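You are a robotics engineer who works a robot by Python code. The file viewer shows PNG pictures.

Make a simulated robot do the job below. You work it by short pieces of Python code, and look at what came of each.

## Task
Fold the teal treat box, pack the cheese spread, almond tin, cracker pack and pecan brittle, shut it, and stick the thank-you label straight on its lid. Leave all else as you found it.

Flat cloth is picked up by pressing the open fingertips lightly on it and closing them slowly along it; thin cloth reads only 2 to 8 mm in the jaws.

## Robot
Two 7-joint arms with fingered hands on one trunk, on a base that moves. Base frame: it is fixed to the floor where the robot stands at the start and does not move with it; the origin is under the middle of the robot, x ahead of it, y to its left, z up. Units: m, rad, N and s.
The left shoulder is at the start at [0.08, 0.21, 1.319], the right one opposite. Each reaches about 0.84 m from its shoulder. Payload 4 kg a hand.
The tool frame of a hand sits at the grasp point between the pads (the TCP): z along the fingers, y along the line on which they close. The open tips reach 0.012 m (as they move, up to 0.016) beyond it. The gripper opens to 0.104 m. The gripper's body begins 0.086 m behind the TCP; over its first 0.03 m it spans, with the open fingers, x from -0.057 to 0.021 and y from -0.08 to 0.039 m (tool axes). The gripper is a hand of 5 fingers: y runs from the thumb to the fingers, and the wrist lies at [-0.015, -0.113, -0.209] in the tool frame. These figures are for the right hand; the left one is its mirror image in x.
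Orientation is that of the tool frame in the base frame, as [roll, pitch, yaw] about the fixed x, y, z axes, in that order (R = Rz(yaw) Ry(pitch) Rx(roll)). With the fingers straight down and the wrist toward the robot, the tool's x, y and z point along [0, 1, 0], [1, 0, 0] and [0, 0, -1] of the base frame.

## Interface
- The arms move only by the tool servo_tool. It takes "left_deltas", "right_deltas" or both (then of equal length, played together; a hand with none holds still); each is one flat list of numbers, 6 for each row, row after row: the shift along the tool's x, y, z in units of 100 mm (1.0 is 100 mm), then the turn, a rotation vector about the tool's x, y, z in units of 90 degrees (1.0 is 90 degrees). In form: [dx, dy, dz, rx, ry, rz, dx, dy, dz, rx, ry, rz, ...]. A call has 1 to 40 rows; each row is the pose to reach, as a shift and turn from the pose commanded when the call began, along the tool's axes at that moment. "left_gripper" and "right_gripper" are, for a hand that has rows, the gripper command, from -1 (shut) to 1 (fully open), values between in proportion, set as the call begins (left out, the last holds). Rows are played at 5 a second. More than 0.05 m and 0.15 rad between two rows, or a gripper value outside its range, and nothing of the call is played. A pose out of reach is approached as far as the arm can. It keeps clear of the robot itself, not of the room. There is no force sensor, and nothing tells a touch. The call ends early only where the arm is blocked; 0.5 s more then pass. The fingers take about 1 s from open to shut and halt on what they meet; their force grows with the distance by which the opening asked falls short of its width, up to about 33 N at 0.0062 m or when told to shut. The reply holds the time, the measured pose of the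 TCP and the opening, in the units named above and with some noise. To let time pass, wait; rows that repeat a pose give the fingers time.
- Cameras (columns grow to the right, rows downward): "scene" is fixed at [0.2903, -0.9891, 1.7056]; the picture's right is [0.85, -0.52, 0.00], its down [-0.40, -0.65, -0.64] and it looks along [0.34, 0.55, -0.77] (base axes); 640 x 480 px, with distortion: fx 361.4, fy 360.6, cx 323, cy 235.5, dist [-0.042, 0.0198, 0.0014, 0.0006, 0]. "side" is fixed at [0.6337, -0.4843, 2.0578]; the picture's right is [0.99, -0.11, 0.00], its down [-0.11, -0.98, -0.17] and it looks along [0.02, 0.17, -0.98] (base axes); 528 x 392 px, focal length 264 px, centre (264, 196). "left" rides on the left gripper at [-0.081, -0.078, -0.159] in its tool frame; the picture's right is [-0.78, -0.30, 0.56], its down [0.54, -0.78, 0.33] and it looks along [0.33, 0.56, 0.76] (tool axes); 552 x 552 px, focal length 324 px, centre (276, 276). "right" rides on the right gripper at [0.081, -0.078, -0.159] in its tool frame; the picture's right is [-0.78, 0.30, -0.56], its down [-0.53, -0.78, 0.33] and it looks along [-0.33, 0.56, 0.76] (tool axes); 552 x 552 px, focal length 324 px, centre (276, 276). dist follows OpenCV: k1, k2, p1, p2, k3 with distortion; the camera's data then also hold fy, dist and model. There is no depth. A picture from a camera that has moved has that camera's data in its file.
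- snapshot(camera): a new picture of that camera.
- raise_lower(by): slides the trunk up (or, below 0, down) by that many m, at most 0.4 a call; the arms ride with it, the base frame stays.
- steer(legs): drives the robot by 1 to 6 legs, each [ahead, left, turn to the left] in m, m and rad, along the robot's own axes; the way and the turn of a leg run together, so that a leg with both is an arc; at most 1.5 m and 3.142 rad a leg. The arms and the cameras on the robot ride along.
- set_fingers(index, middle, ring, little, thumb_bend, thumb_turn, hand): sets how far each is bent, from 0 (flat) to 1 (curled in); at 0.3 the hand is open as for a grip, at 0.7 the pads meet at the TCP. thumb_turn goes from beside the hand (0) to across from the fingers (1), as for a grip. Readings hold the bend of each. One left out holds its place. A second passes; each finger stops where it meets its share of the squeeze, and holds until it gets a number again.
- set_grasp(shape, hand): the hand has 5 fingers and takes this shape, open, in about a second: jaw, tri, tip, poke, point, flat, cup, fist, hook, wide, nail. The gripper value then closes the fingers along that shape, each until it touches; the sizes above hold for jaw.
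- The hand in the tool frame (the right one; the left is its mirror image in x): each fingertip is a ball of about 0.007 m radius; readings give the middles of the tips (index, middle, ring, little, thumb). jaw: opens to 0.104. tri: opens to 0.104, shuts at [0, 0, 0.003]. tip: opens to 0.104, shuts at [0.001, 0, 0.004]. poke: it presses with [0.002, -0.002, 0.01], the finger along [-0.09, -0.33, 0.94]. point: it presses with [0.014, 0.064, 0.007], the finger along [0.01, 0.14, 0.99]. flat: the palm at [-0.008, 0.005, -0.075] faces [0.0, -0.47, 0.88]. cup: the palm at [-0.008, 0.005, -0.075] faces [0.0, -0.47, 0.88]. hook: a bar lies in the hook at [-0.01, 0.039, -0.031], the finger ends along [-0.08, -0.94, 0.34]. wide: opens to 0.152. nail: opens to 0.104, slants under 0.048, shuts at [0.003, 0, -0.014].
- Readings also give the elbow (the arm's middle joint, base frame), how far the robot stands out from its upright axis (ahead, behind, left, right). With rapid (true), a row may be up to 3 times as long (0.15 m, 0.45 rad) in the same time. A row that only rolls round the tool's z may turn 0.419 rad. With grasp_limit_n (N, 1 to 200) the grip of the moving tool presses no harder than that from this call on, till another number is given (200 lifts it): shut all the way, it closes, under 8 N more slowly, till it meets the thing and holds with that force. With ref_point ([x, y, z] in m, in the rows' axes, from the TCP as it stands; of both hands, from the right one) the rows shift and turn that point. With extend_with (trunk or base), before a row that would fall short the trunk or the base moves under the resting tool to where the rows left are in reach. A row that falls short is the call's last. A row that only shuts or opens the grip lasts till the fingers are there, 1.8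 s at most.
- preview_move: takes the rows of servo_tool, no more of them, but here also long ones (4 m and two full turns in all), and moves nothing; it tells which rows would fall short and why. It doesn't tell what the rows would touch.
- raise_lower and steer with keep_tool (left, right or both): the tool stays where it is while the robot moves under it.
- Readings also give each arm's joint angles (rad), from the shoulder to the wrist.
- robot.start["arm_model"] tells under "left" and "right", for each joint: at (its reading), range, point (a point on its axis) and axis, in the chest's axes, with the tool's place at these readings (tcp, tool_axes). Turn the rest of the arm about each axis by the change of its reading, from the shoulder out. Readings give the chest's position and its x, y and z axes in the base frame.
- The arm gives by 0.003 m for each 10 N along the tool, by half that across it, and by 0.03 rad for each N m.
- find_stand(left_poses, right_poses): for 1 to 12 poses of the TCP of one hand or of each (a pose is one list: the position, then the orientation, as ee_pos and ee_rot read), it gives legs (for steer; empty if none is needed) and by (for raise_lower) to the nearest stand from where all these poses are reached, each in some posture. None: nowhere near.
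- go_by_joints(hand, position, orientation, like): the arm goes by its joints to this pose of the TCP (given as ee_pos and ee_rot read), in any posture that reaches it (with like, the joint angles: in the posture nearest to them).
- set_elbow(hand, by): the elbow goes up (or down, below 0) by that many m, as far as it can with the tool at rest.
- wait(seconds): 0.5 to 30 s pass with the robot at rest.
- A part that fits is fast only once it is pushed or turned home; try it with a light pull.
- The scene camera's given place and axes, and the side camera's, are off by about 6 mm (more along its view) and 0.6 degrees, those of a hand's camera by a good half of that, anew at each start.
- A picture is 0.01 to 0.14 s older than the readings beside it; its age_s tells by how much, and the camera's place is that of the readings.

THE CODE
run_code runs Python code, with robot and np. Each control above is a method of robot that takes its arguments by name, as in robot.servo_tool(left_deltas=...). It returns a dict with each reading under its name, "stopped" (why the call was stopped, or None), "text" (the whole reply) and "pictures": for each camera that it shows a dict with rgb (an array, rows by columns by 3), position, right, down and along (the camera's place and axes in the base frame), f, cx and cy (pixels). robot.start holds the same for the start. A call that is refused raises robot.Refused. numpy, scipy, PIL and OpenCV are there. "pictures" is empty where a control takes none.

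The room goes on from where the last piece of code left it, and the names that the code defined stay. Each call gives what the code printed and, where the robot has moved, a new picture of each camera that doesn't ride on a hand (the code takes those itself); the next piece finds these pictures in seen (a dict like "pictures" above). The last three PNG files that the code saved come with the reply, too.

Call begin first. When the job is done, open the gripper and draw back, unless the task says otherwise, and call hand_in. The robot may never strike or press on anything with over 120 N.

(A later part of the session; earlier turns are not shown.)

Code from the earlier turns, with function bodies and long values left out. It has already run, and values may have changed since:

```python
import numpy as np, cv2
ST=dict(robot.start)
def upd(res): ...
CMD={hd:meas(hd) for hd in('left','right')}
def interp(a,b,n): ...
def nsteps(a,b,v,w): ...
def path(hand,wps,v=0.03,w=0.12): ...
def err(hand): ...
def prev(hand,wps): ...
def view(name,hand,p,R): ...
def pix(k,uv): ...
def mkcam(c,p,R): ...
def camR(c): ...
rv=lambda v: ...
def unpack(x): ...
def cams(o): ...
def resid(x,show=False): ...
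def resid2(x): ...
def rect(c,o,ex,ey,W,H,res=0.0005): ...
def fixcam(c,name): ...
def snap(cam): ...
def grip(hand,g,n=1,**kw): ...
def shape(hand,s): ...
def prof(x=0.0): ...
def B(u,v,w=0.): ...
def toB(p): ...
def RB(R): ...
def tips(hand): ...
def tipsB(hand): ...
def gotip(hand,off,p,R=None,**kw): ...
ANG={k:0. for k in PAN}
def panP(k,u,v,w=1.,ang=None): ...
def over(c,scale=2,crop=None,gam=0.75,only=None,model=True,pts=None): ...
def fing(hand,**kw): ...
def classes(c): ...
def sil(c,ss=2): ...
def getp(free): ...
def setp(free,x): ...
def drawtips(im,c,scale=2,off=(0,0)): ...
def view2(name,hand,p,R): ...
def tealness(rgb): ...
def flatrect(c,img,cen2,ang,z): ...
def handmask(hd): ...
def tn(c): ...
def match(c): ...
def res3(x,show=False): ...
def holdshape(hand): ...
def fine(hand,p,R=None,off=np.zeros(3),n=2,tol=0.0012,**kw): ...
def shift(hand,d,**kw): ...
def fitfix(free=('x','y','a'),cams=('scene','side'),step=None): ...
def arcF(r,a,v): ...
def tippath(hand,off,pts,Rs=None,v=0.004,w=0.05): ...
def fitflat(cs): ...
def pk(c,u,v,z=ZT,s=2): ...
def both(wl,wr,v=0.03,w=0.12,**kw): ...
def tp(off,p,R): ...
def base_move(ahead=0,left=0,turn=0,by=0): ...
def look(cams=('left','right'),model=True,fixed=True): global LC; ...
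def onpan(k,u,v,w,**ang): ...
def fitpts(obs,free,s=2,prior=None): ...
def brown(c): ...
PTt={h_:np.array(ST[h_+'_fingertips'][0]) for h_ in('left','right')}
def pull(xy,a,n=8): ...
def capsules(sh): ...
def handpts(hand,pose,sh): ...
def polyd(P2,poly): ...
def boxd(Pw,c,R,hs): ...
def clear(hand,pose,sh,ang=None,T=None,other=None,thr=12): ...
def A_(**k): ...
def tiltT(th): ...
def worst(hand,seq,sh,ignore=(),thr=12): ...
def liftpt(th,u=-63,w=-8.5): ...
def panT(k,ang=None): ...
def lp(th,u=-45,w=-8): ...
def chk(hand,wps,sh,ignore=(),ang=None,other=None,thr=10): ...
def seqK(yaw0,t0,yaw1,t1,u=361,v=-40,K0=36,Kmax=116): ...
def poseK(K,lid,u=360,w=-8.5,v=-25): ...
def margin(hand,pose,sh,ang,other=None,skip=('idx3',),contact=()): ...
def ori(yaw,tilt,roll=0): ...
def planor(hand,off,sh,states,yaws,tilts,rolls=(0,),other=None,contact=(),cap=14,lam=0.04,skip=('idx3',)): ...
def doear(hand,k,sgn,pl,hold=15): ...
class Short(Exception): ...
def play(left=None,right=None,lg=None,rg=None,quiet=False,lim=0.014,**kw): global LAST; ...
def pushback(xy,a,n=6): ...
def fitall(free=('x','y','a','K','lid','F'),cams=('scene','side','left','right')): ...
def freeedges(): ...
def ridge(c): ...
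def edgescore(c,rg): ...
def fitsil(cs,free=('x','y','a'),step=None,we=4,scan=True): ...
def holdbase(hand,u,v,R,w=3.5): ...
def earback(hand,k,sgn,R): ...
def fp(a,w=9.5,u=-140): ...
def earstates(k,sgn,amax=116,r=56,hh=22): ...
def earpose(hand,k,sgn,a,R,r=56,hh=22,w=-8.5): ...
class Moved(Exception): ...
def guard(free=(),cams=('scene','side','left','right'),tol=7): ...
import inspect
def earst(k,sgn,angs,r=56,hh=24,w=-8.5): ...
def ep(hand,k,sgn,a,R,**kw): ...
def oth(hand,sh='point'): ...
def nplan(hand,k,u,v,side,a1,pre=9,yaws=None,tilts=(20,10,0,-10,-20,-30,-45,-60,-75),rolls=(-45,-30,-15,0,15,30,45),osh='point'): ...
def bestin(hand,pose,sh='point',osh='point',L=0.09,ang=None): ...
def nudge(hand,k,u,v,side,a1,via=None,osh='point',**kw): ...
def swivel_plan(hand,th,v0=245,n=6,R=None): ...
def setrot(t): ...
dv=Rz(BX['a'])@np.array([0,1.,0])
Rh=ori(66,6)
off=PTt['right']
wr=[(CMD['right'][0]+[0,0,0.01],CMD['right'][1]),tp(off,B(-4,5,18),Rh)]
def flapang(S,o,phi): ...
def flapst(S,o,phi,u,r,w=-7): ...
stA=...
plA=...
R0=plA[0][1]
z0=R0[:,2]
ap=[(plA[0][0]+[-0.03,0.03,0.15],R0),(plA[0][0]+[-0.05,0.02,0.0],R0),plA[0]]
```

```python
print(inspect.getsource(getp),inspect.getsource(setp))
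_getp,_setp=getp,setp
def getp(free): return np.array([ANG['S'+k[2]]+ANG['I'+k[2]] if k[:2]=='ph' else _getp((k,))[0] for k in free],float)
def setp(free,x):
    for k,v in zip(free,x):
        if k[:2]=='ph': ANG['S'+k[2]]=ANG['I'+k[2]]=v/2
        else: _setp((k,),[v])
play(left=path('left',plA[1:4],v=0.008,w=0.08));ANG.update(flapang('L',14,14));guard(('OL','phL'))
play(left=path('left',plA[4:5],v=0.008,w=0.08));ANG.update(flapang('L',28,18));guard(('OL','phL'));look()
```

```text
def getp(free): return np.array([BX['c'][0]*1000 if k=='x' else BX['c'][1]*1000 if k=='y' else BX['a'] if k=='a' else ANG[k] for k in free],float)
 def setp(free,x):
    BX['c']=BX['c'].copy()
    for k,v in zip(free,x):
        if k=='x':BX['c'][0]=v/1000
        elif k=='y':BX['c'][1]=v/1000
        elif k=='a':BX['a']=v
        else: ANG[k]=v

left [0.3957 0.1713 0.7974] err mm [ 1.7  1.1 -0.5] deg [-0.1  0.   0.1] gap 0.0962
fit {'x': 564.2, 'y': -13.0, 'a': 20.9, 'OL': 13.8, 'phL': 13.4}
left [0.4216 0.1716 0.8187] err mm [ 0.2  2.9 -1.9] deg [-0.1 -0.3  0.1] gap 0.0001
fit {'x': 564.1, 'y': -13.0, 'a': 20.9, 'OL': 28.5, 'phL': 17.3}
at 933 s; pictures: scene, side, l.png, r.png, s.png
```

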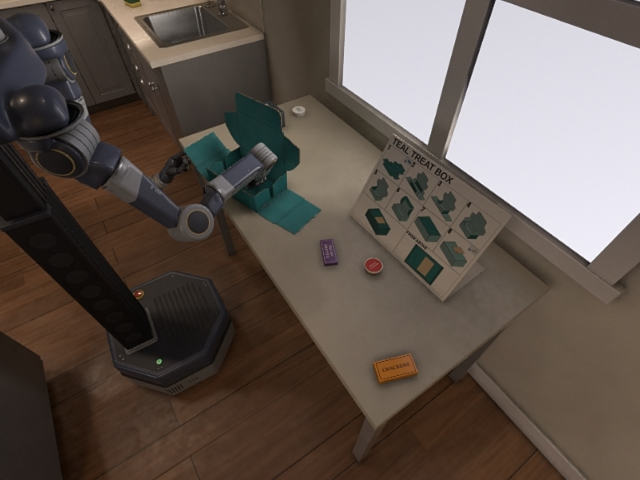

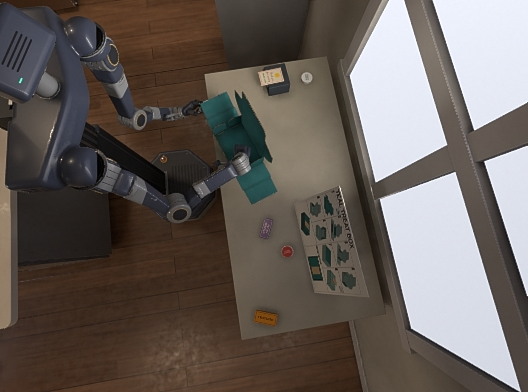

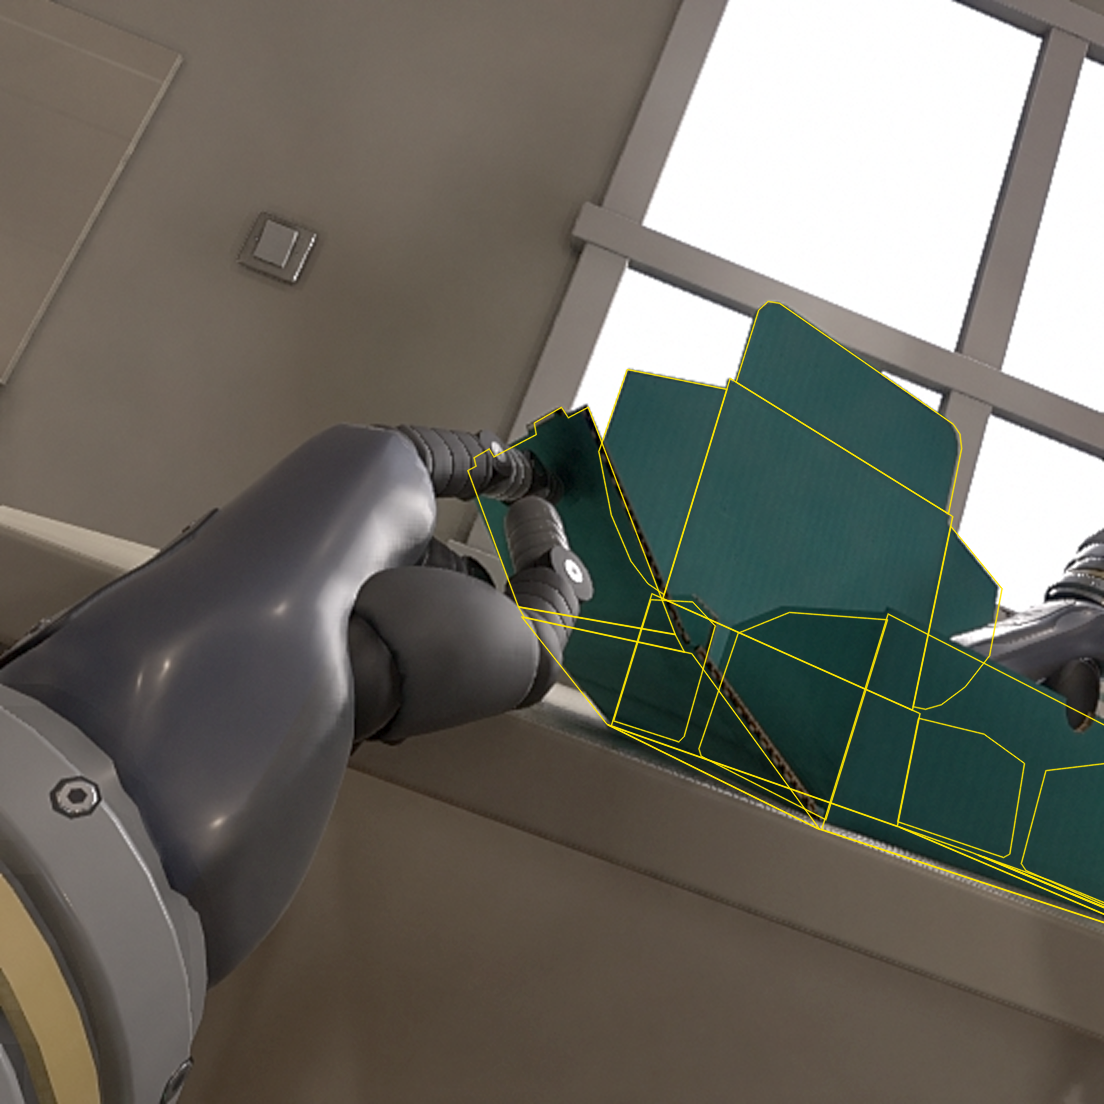

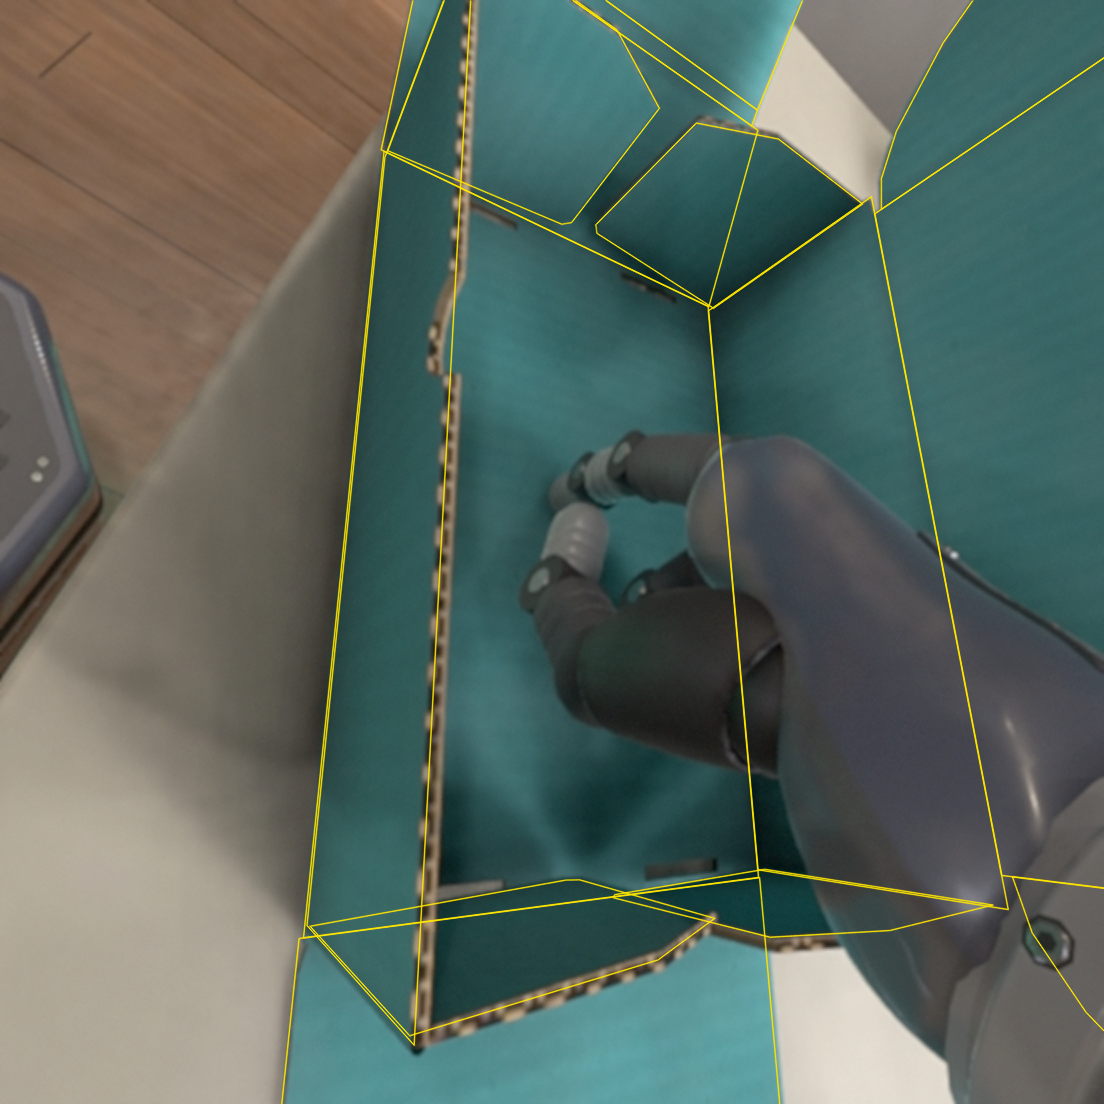

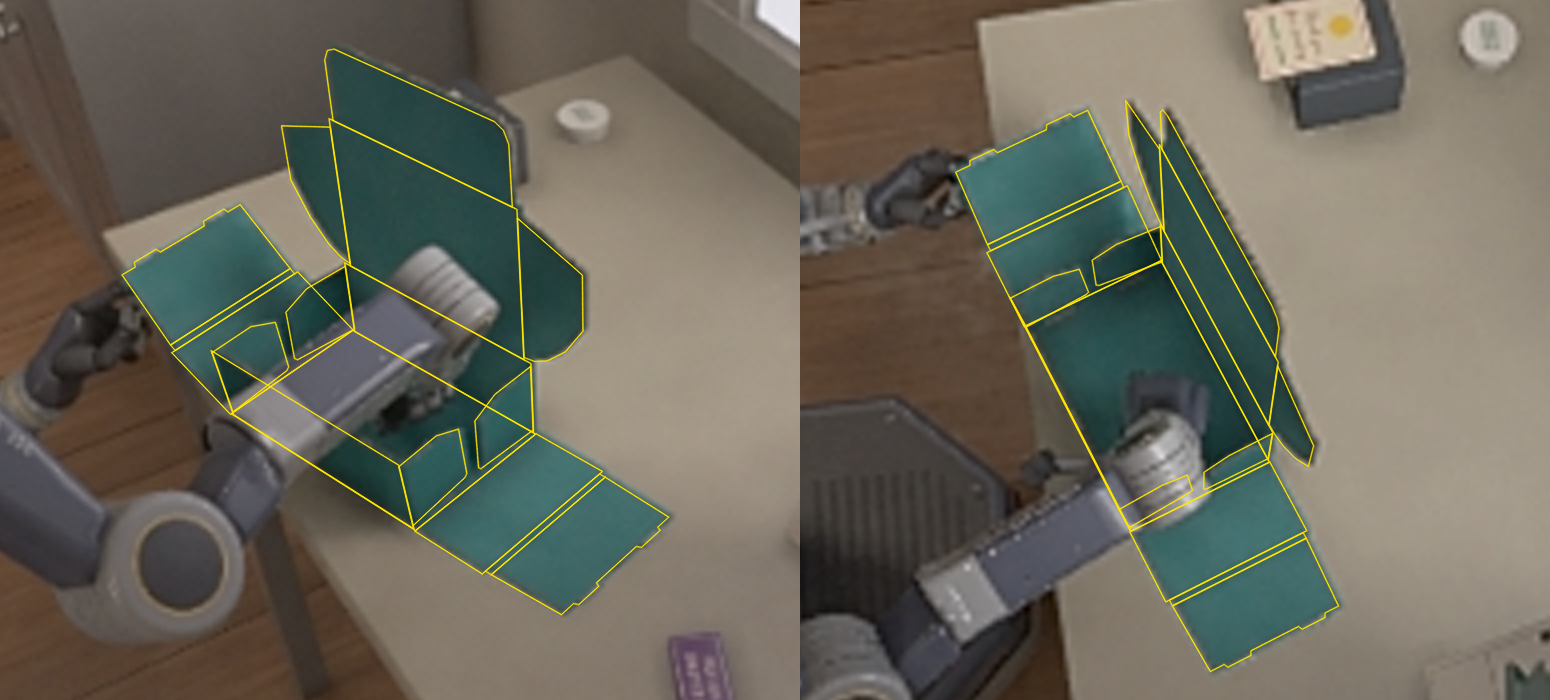

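```python
for i,(o,ph) in((5,(46,14)),(6,(64,14)),(7,(81,14))):
    play(left=path('left',plA[i:i+1],v=0.008,w=0.08),quiet=True);ANG.update(flapang('L',o,ph));guard(('OL','phL'))
guard(('K','lid','F'));print(err('left'));look()
```

```text
fit {'x': 564.3, 'y': -14.3, 'a': 21.1, 'OL': 45.9, 'phL': 16.8}
fit {'x': 564.3, 'y': -14.0, 'a': 21.0, 'OL': 63.8, 'phL': 16.9}
fit {'x': 564.5, 'y': -14.1, 'a': 20.9, 'OL': 81.2, 'phL': 16.8}
fit {'x': 564.5, 'y': -14.1, 'a': 20.9, 'K': 86.5, 'lid': -0.0, 'F': 88.5}
(array([ 0.0023,  0.0022, -0.0022]), array([-0.1682, -0.0254, -0.0136]))
at 937 s; pictures: scene, side, l.png, r.png, s.png
```

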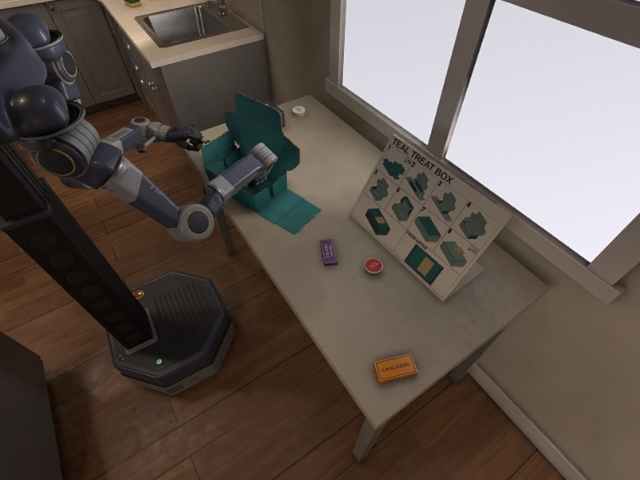

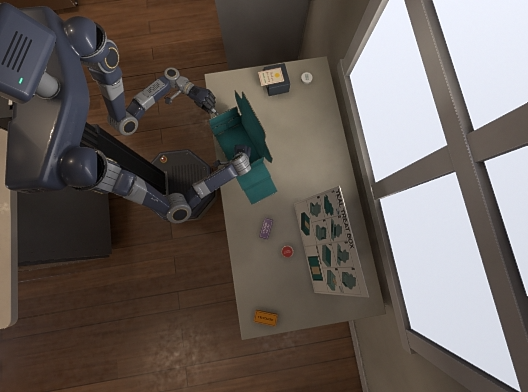

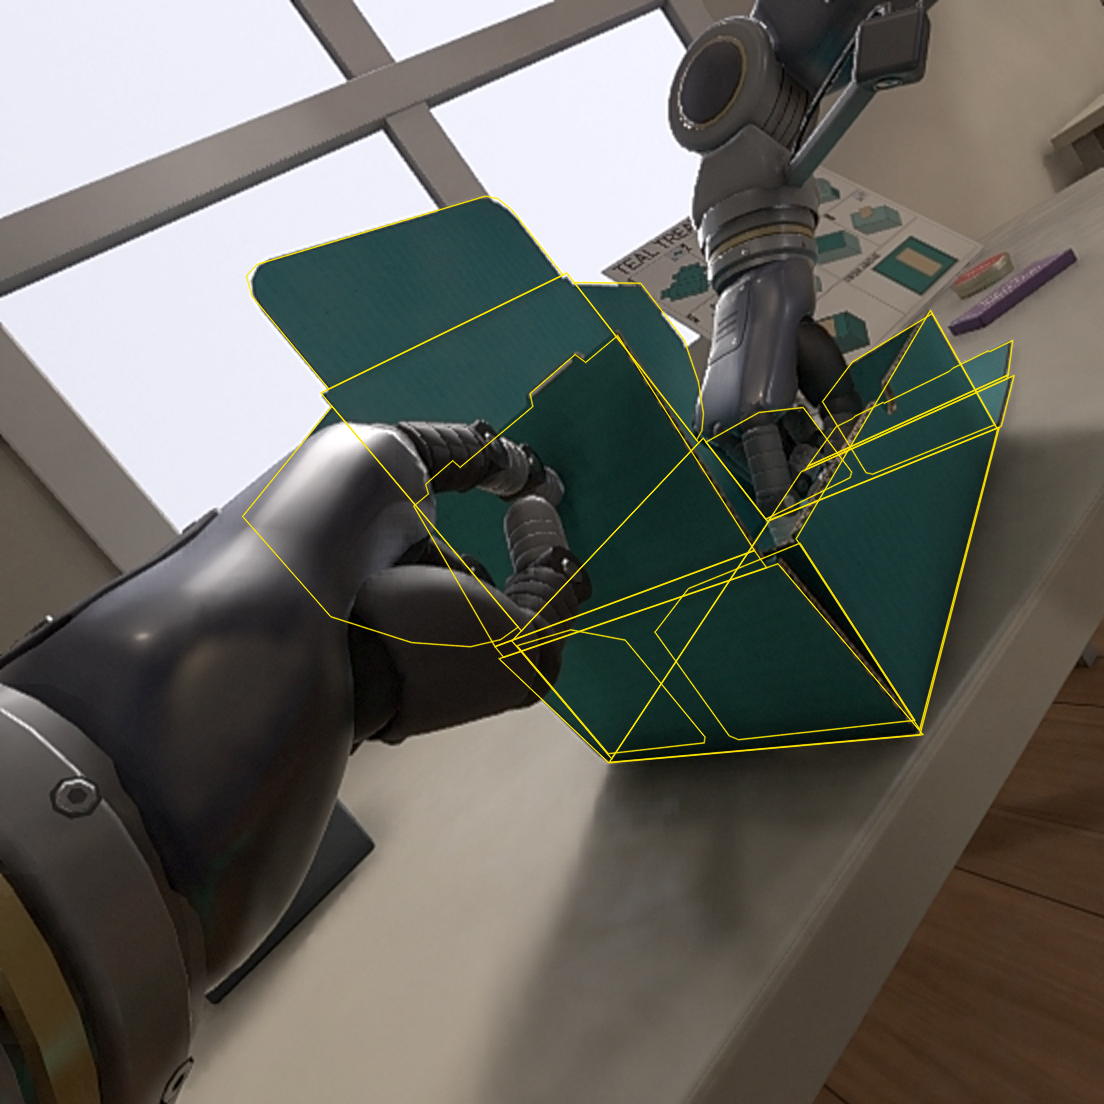

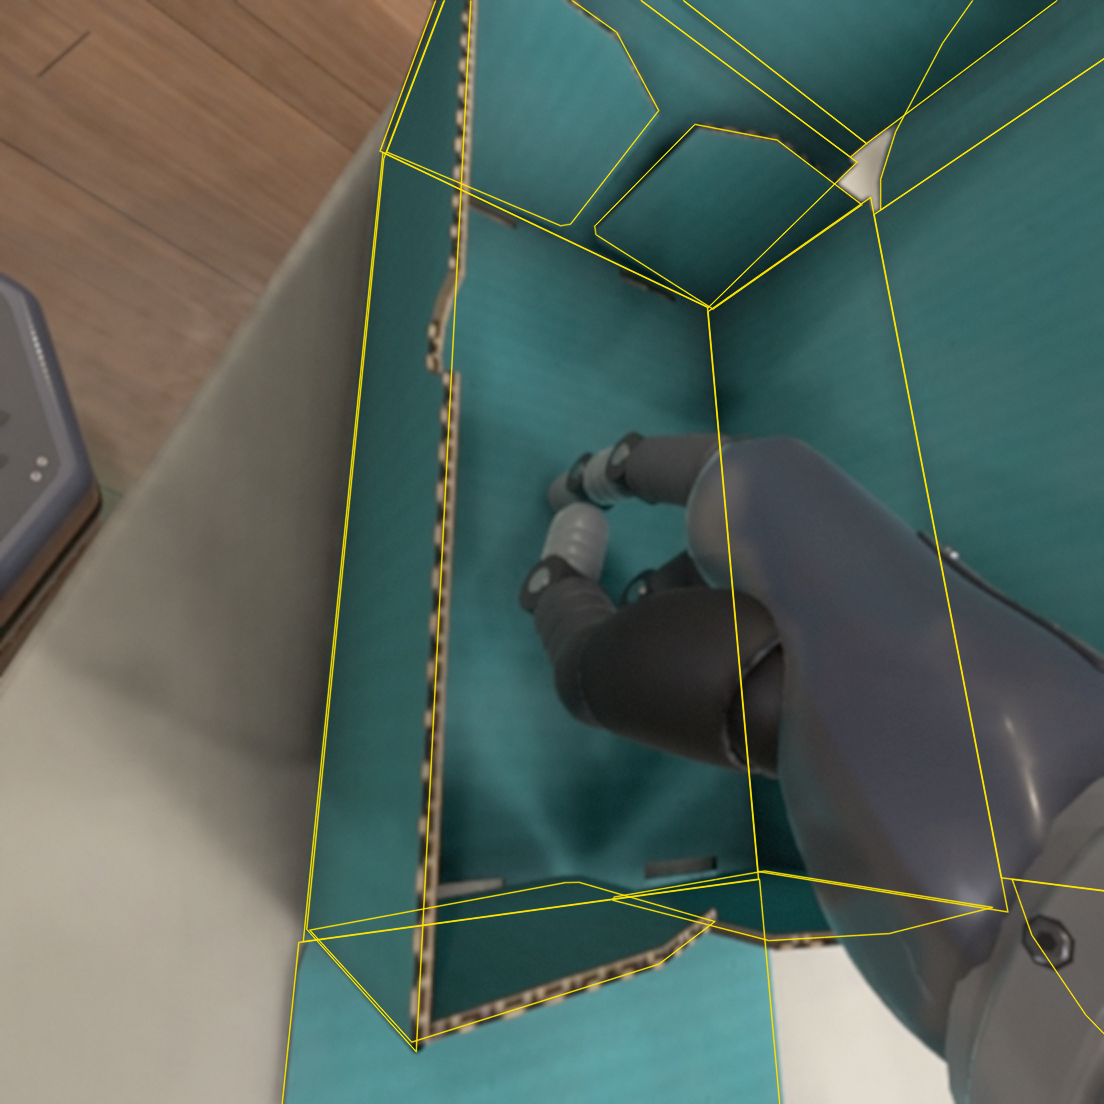

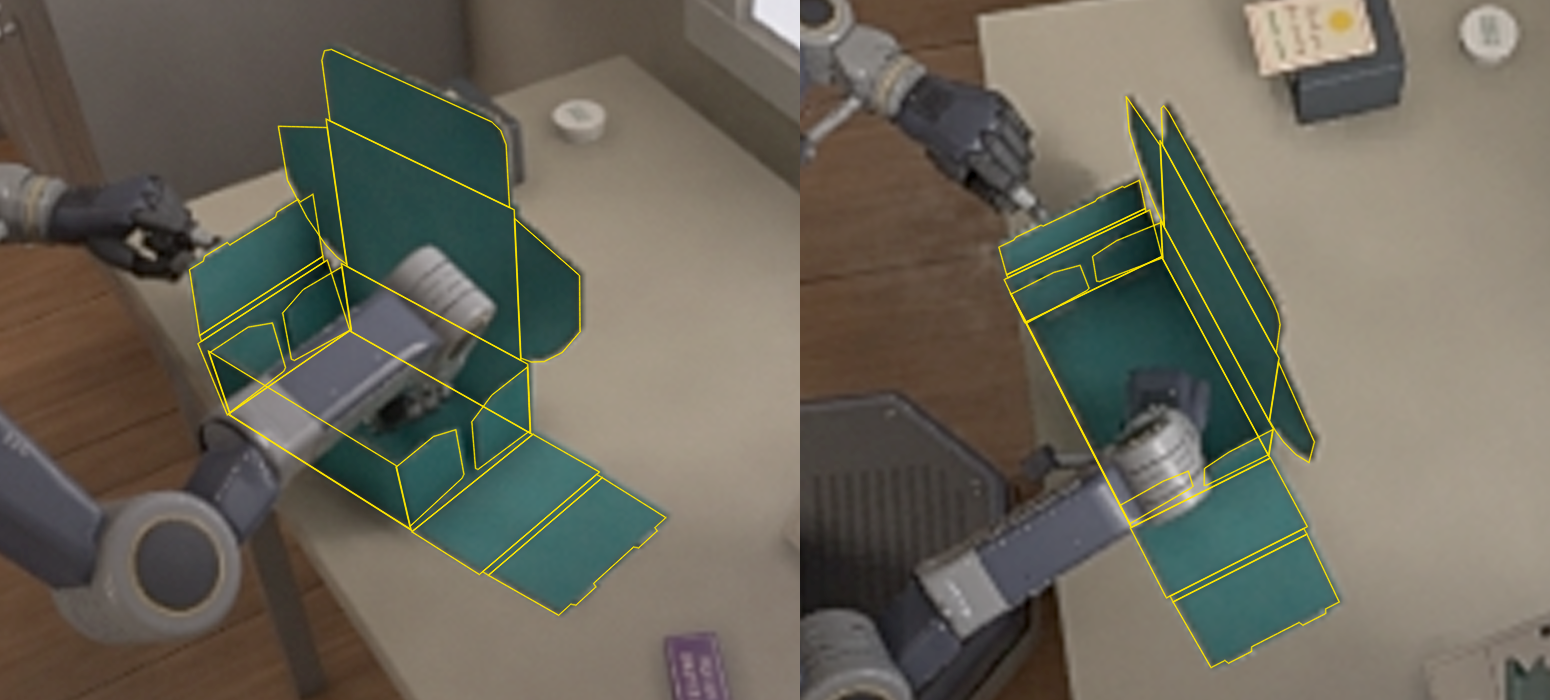

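```python
for i,(o,ph) in((8,(90,35)),(9,(90,60)),(10,(90,85))):
    play(left=path('left',plA[i:i+1],v=0.007,w=0.08),quiet=True);ANG.update(flapang('L',o,ph));guard(('OL','phL'));print(err('left')[0],ST['left_bend'])
guard(('K','lid','F'));look()
```

```text
fit {'x': 564.6, 'y': -14.3, 'a': 20.9, 'OL': 91.2, 'phL': 33.1}
[ 0.0015  0.0024 -0.0004] [0.29, 1.0, 1.0, 1.0, 0.98, 0.88]
fit {'x': 564.5, 'y': -14.2, 'a': 21.0, 'OL': 91.2, 'phL': 58.8}
[ 0.0023  0.0011 -0.0003] [0.26, 1.0, 1.0, 1.0, 0.98, 0.88]
fit {'x': 564.3, 'y': -13.4, 'a': 21.0, 'OL': 94.5, 'phL': 78.0}
[ 0.0021  0.0012 -0.0011] [0.3, 1.0, 1.0, 1.0, 0.98, 0.88]
fit {'x': 564.3, 'y': -13.4, 'a': 21.0, 'K': 86.4, 'lid': 0.0, 'F': 88.5}
at 941 s; pictures: scene, side, l.png, r.png, s.png
```

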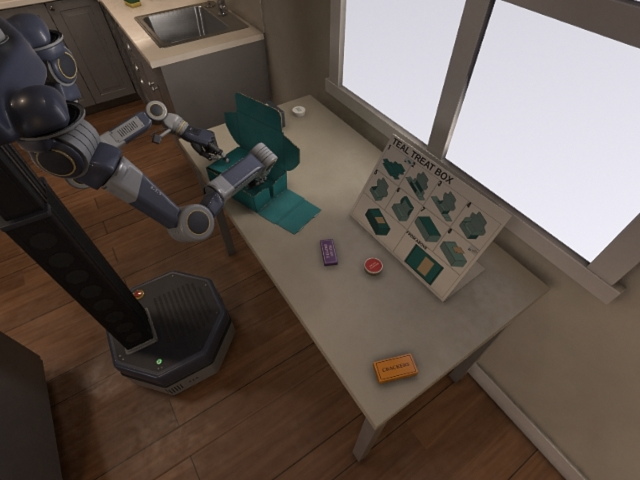

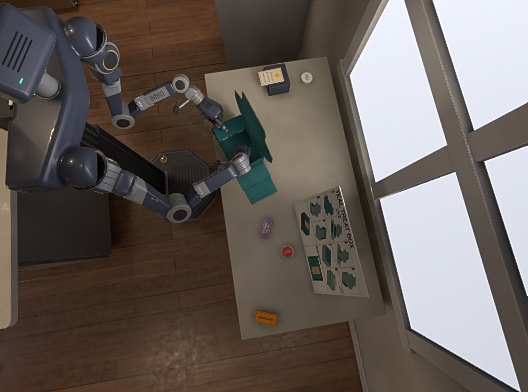

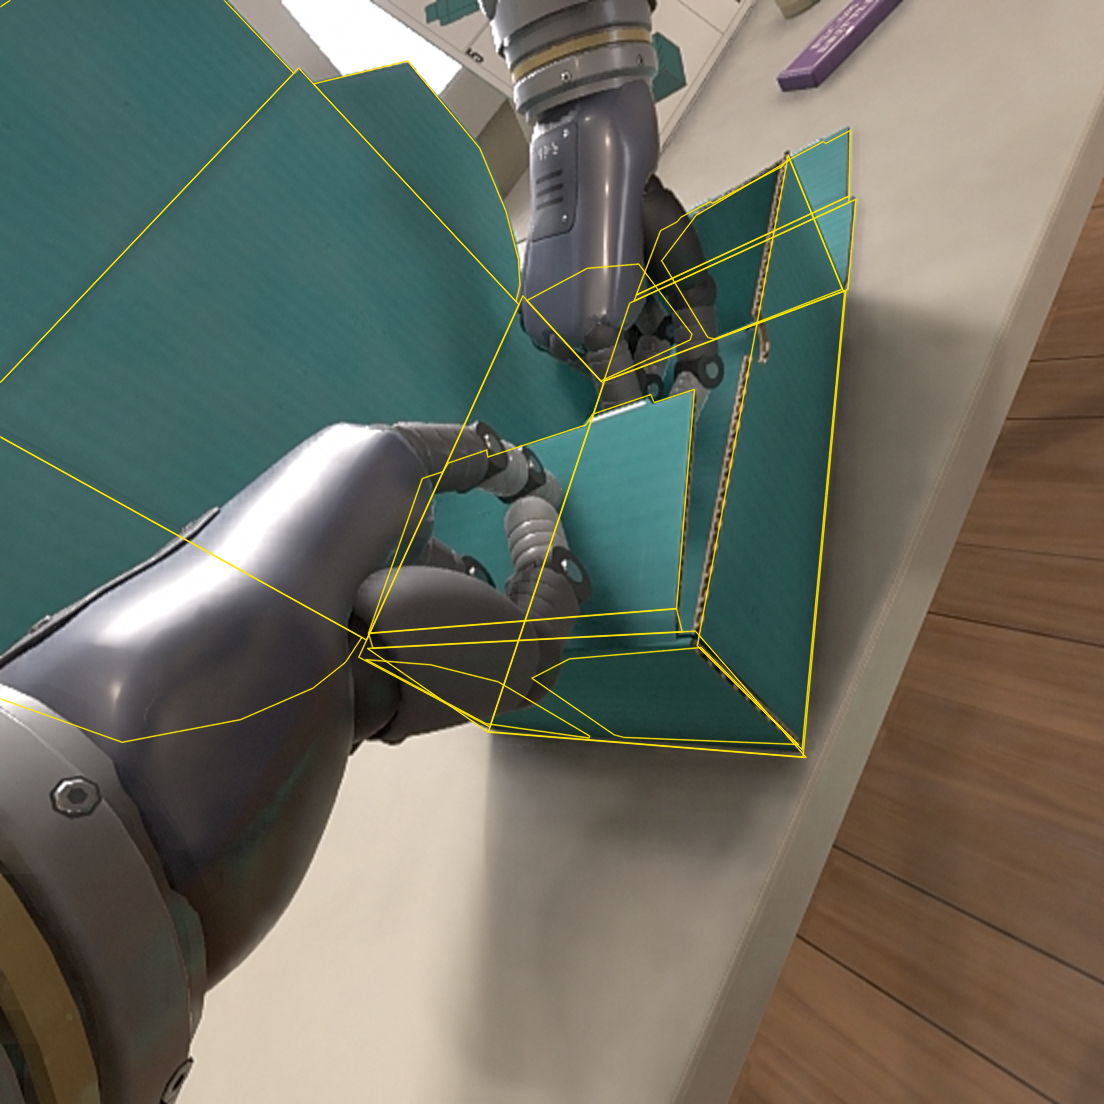

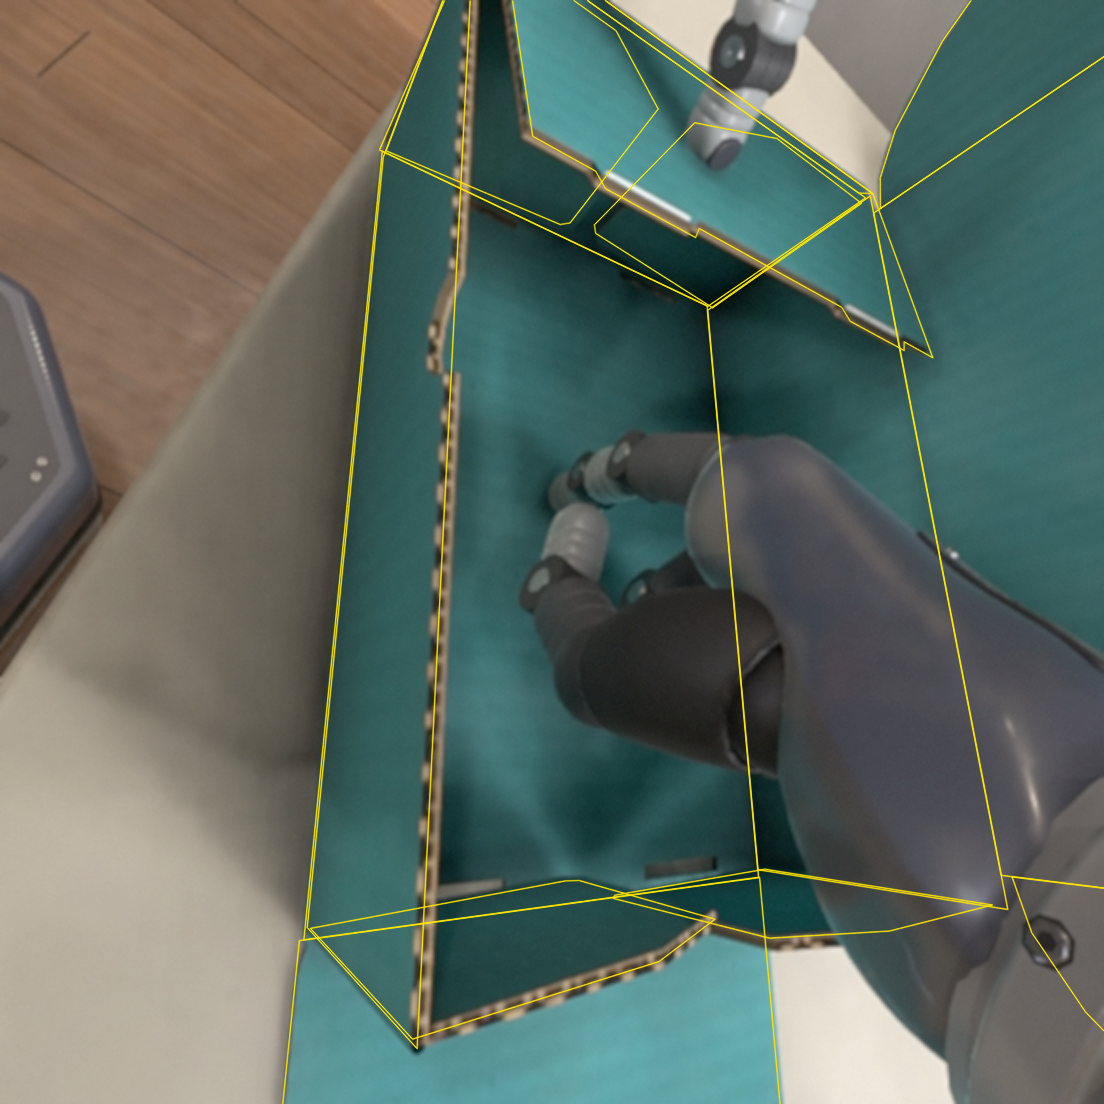

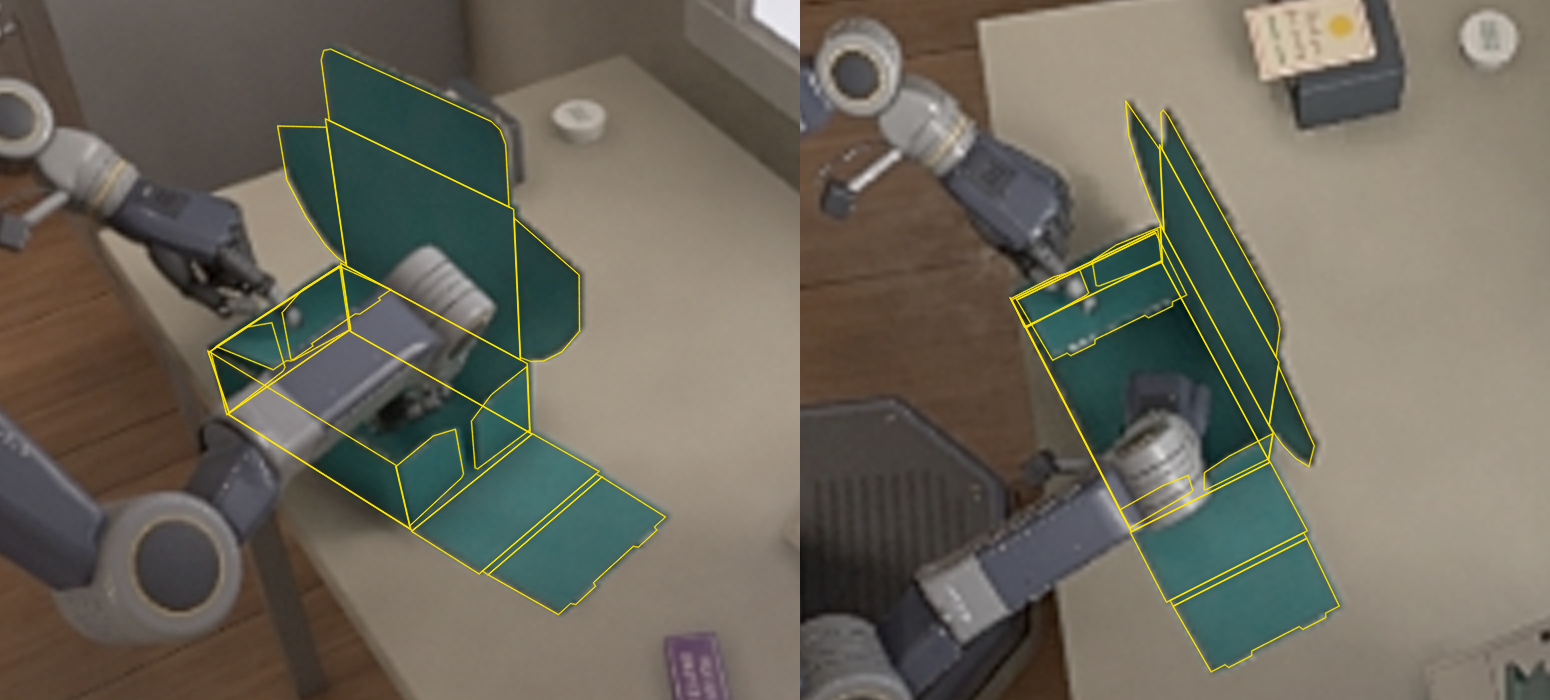

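```python
st=[flapst('L',90,ph,-18,52) for ph in(85,100,114)]
pl=planor('left',PTt['left'],'point',st,(-75,-60),(-15,-5,5,15),(0,),other=oth('left'))
for p,(q,a) in zip(pl,st): print(toB(q),clear('left',p,'point',a))
for i,ph in((1,100),(2,114)):
    play(left=path('left',pl[i:i+1],v=0.005,w=0.08),quiet=True);ANG.update(flapang('L',90,ph));guard(('OL','phL'))
look(fixed=False)
```

```text
[((-75, 15, 0), 15), ((-75, 15, 0), 17), ((-75, 15, 0), 16)]
[-18.      64.5038  97.294 ] {'idx3/IL': 0, 'idx2/IL': 11}
[-18.      62.4215  83.0269] {'idx3/IL': 0}
[-18.      63.7904  69.6982] {'idx3/IL': 0}
fit {'x': 564.2, 'y': -14.3, 'a': 20.9, 'OL': 92.9, 'phL': 96.8}
fit {'x': 564.6, 'y': -14.1, 'a': 21.0, 'OL': 90.4, 'phL': 148.9}
at 945 s; pictures: scene, side, l.png, r.png
```

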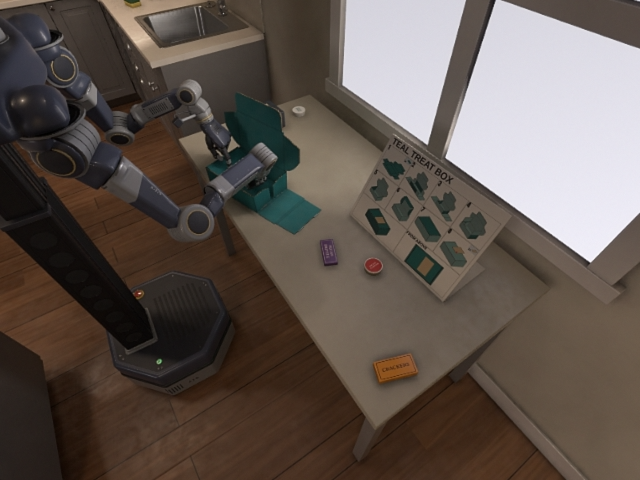

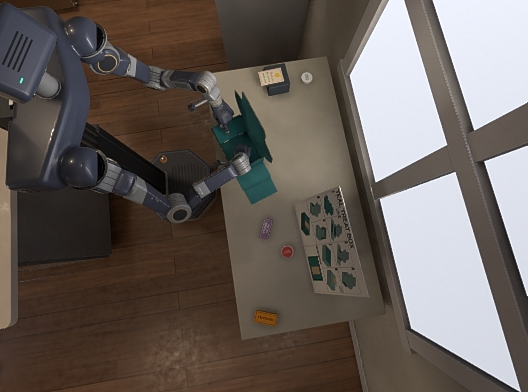

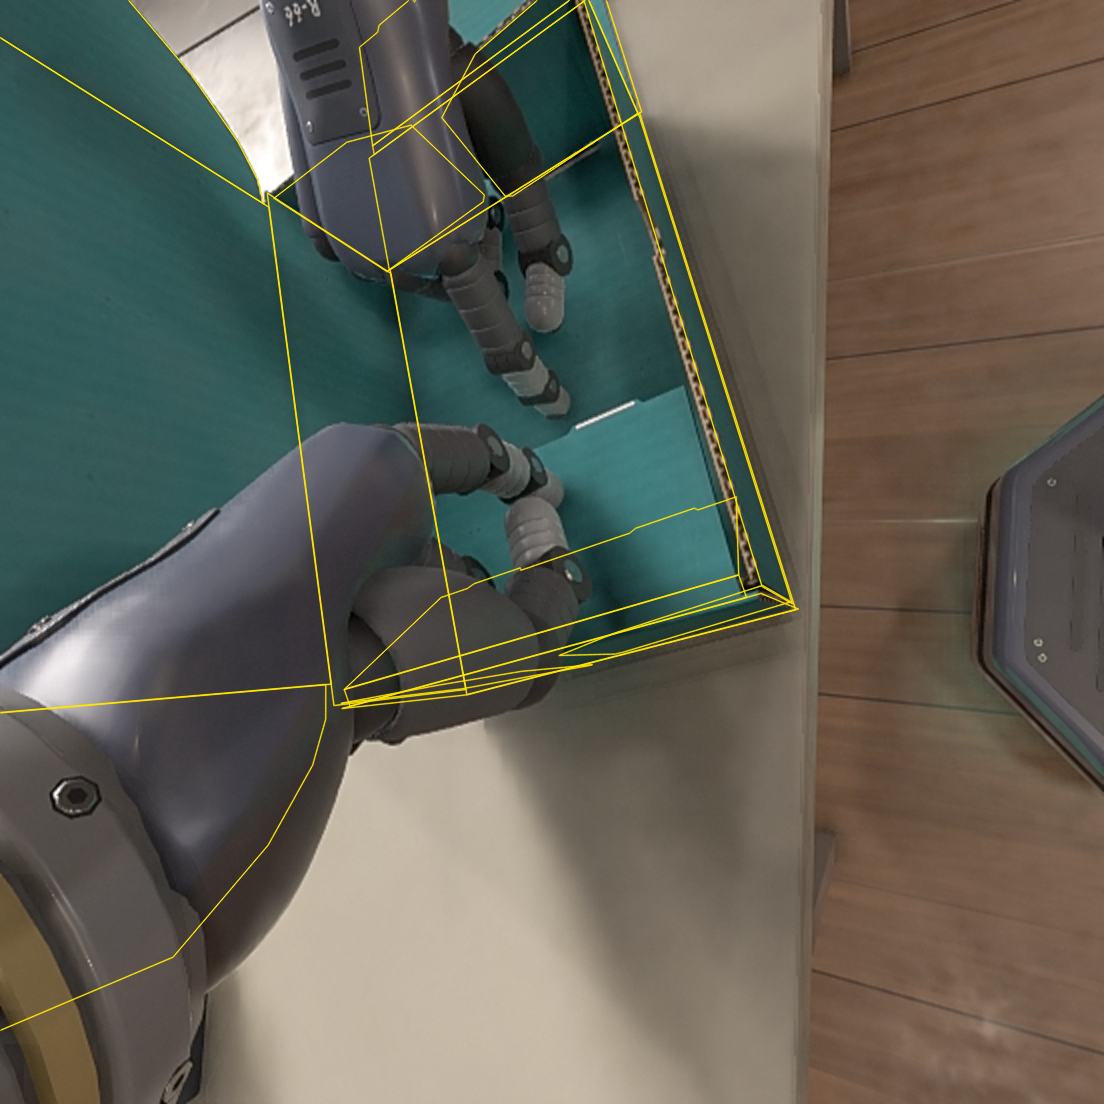

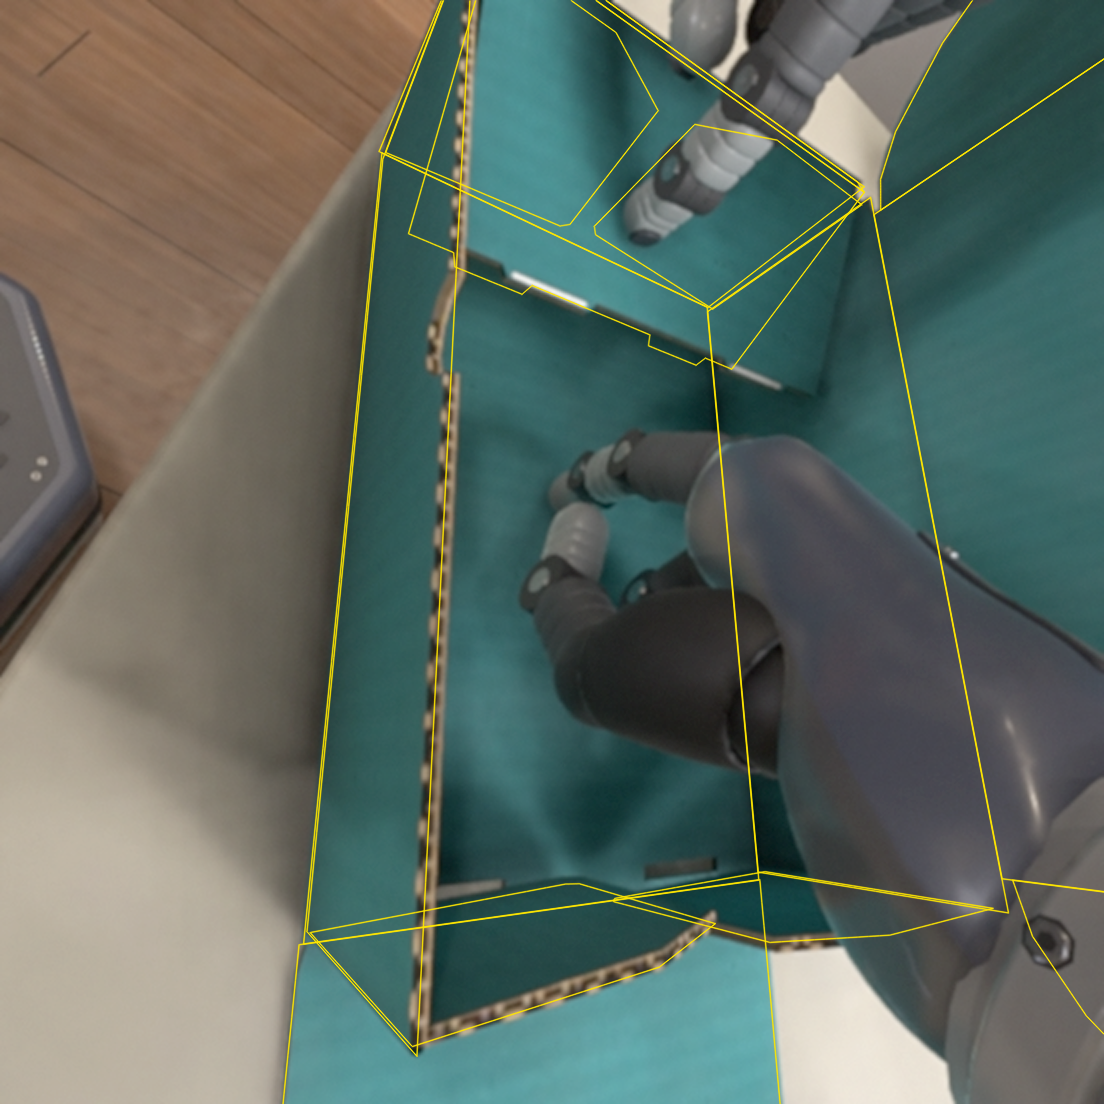

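```python
ANG.update(flapang('L',90,114))
upd(robot.wait(seconds=10))
R=pl[-1][1];R2=ori(-70,-20)
ps=[tp(PTt['left'],flapst('L',o,ph,-18,52)[0],Rr_) for o,ph,Rr_ in((90,100,R),(88,80,ori(-70,0)),(80,65,R2),(70,55,R2),(60,45,ori(-70,-35)))]
ps+=[(ps[-1][0]+0.05*dv+[0,0,0.05],ps[-1][1])]
play(left=path('left',ps,v=0.008,w=0.08),quiet=True);upd(robot.wait(seconds=0.5))
ANG.update(flapang('L',68,62));guard(('OL','phL'))
shape('left','jaw')
JT={}
for g in(1,0.6,0.2,-0.2,-0.5,-0.8,-1):
    grip('left',g,3);JT[g]=np.array(ST['left_fingertips']);print(g,ST['left_finger_gap'],np.round(JT[g]*1000).tolist(),ST['left_bend'])
grip('left',0.2,3);look()
```

```text
fit {'x': 564.3, 'y': -13.8, 'a': 20.9, 'OL': 88.3, 'phL': 62.8}
1 0.1037 [[-6.0, 59.0, 3.0], [11.0, 59.0, 4.0], [27.0, 60.0, 1.0], [43.0, 57.0, -19.0], [-0.0, -60.0, 2.0]] [0.3, 0.3, 0.3, 0.3, 0.3, 0.97]
0.6 0.0836 [[-5.0, 49.0, 4.0], [11.0, 49.0, 4.0], [27.0, 49.0, 1.0], [42.0, 48.0, -15.0], [-0.0, -50.0, 3.0]] [0.38, 0.38, 0.37, 0.39, 0.38, 0.98]
0.2 0.0613 [[-6.0, 37.0, 4.0], [11.0, 38.0, 4.0], [27.0, 39.0, 2.0], [42.0, 40.0, -12.0], [-0.0, -39.0, 3.0]] [0.46, 0.46, 0.45, 0.46, 0.47, 1.0]
-0.2 0.0393 [[-6.0, 27.0, 5.0], [11.0, 28.0, 4.0], [28.0, 28.0, 1.0], [42.0, 31.0, -12.0], [-0.0, -28.0, 3.0]] [0.54, 0.54, 0.54, 0.54, 0.55, 1.0]
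-0.5 0.0253 [[-6.0, 20.0, 5.0], [11.0, 20.0, 3.0], [28.0, 20.0, 1.0], [42.0, 23.0, -12.0], [1.0, -21.0, 3.0]] [0.6, 0.6, 0.6, 0.6, 0.6, 1.0]
-0.8 0.009 [[-6.0, 12.0, 4.0], [11.0, 12.0, 4.0], [28.0, 14.0, 0.0], [42.0, 15.0, -12.0], [1.0, -13.0, 2.0]] [0.66, 0.66, 0.66, 0.66, 0.67, 1.0]
-1 0.0 [[-7.0, 3.0, 4.0], [6.0, 4.0, 4.0], [28.0, 3.0, 2.0], [43.0, 6.0, -12.0], [0.0, -2.0, 2.0]] [0.7, 0.7, 0.71, 0.71, 0.71, 1.0]
at 973 s; pictures: scene, side, l.png, r.png, s.png
```

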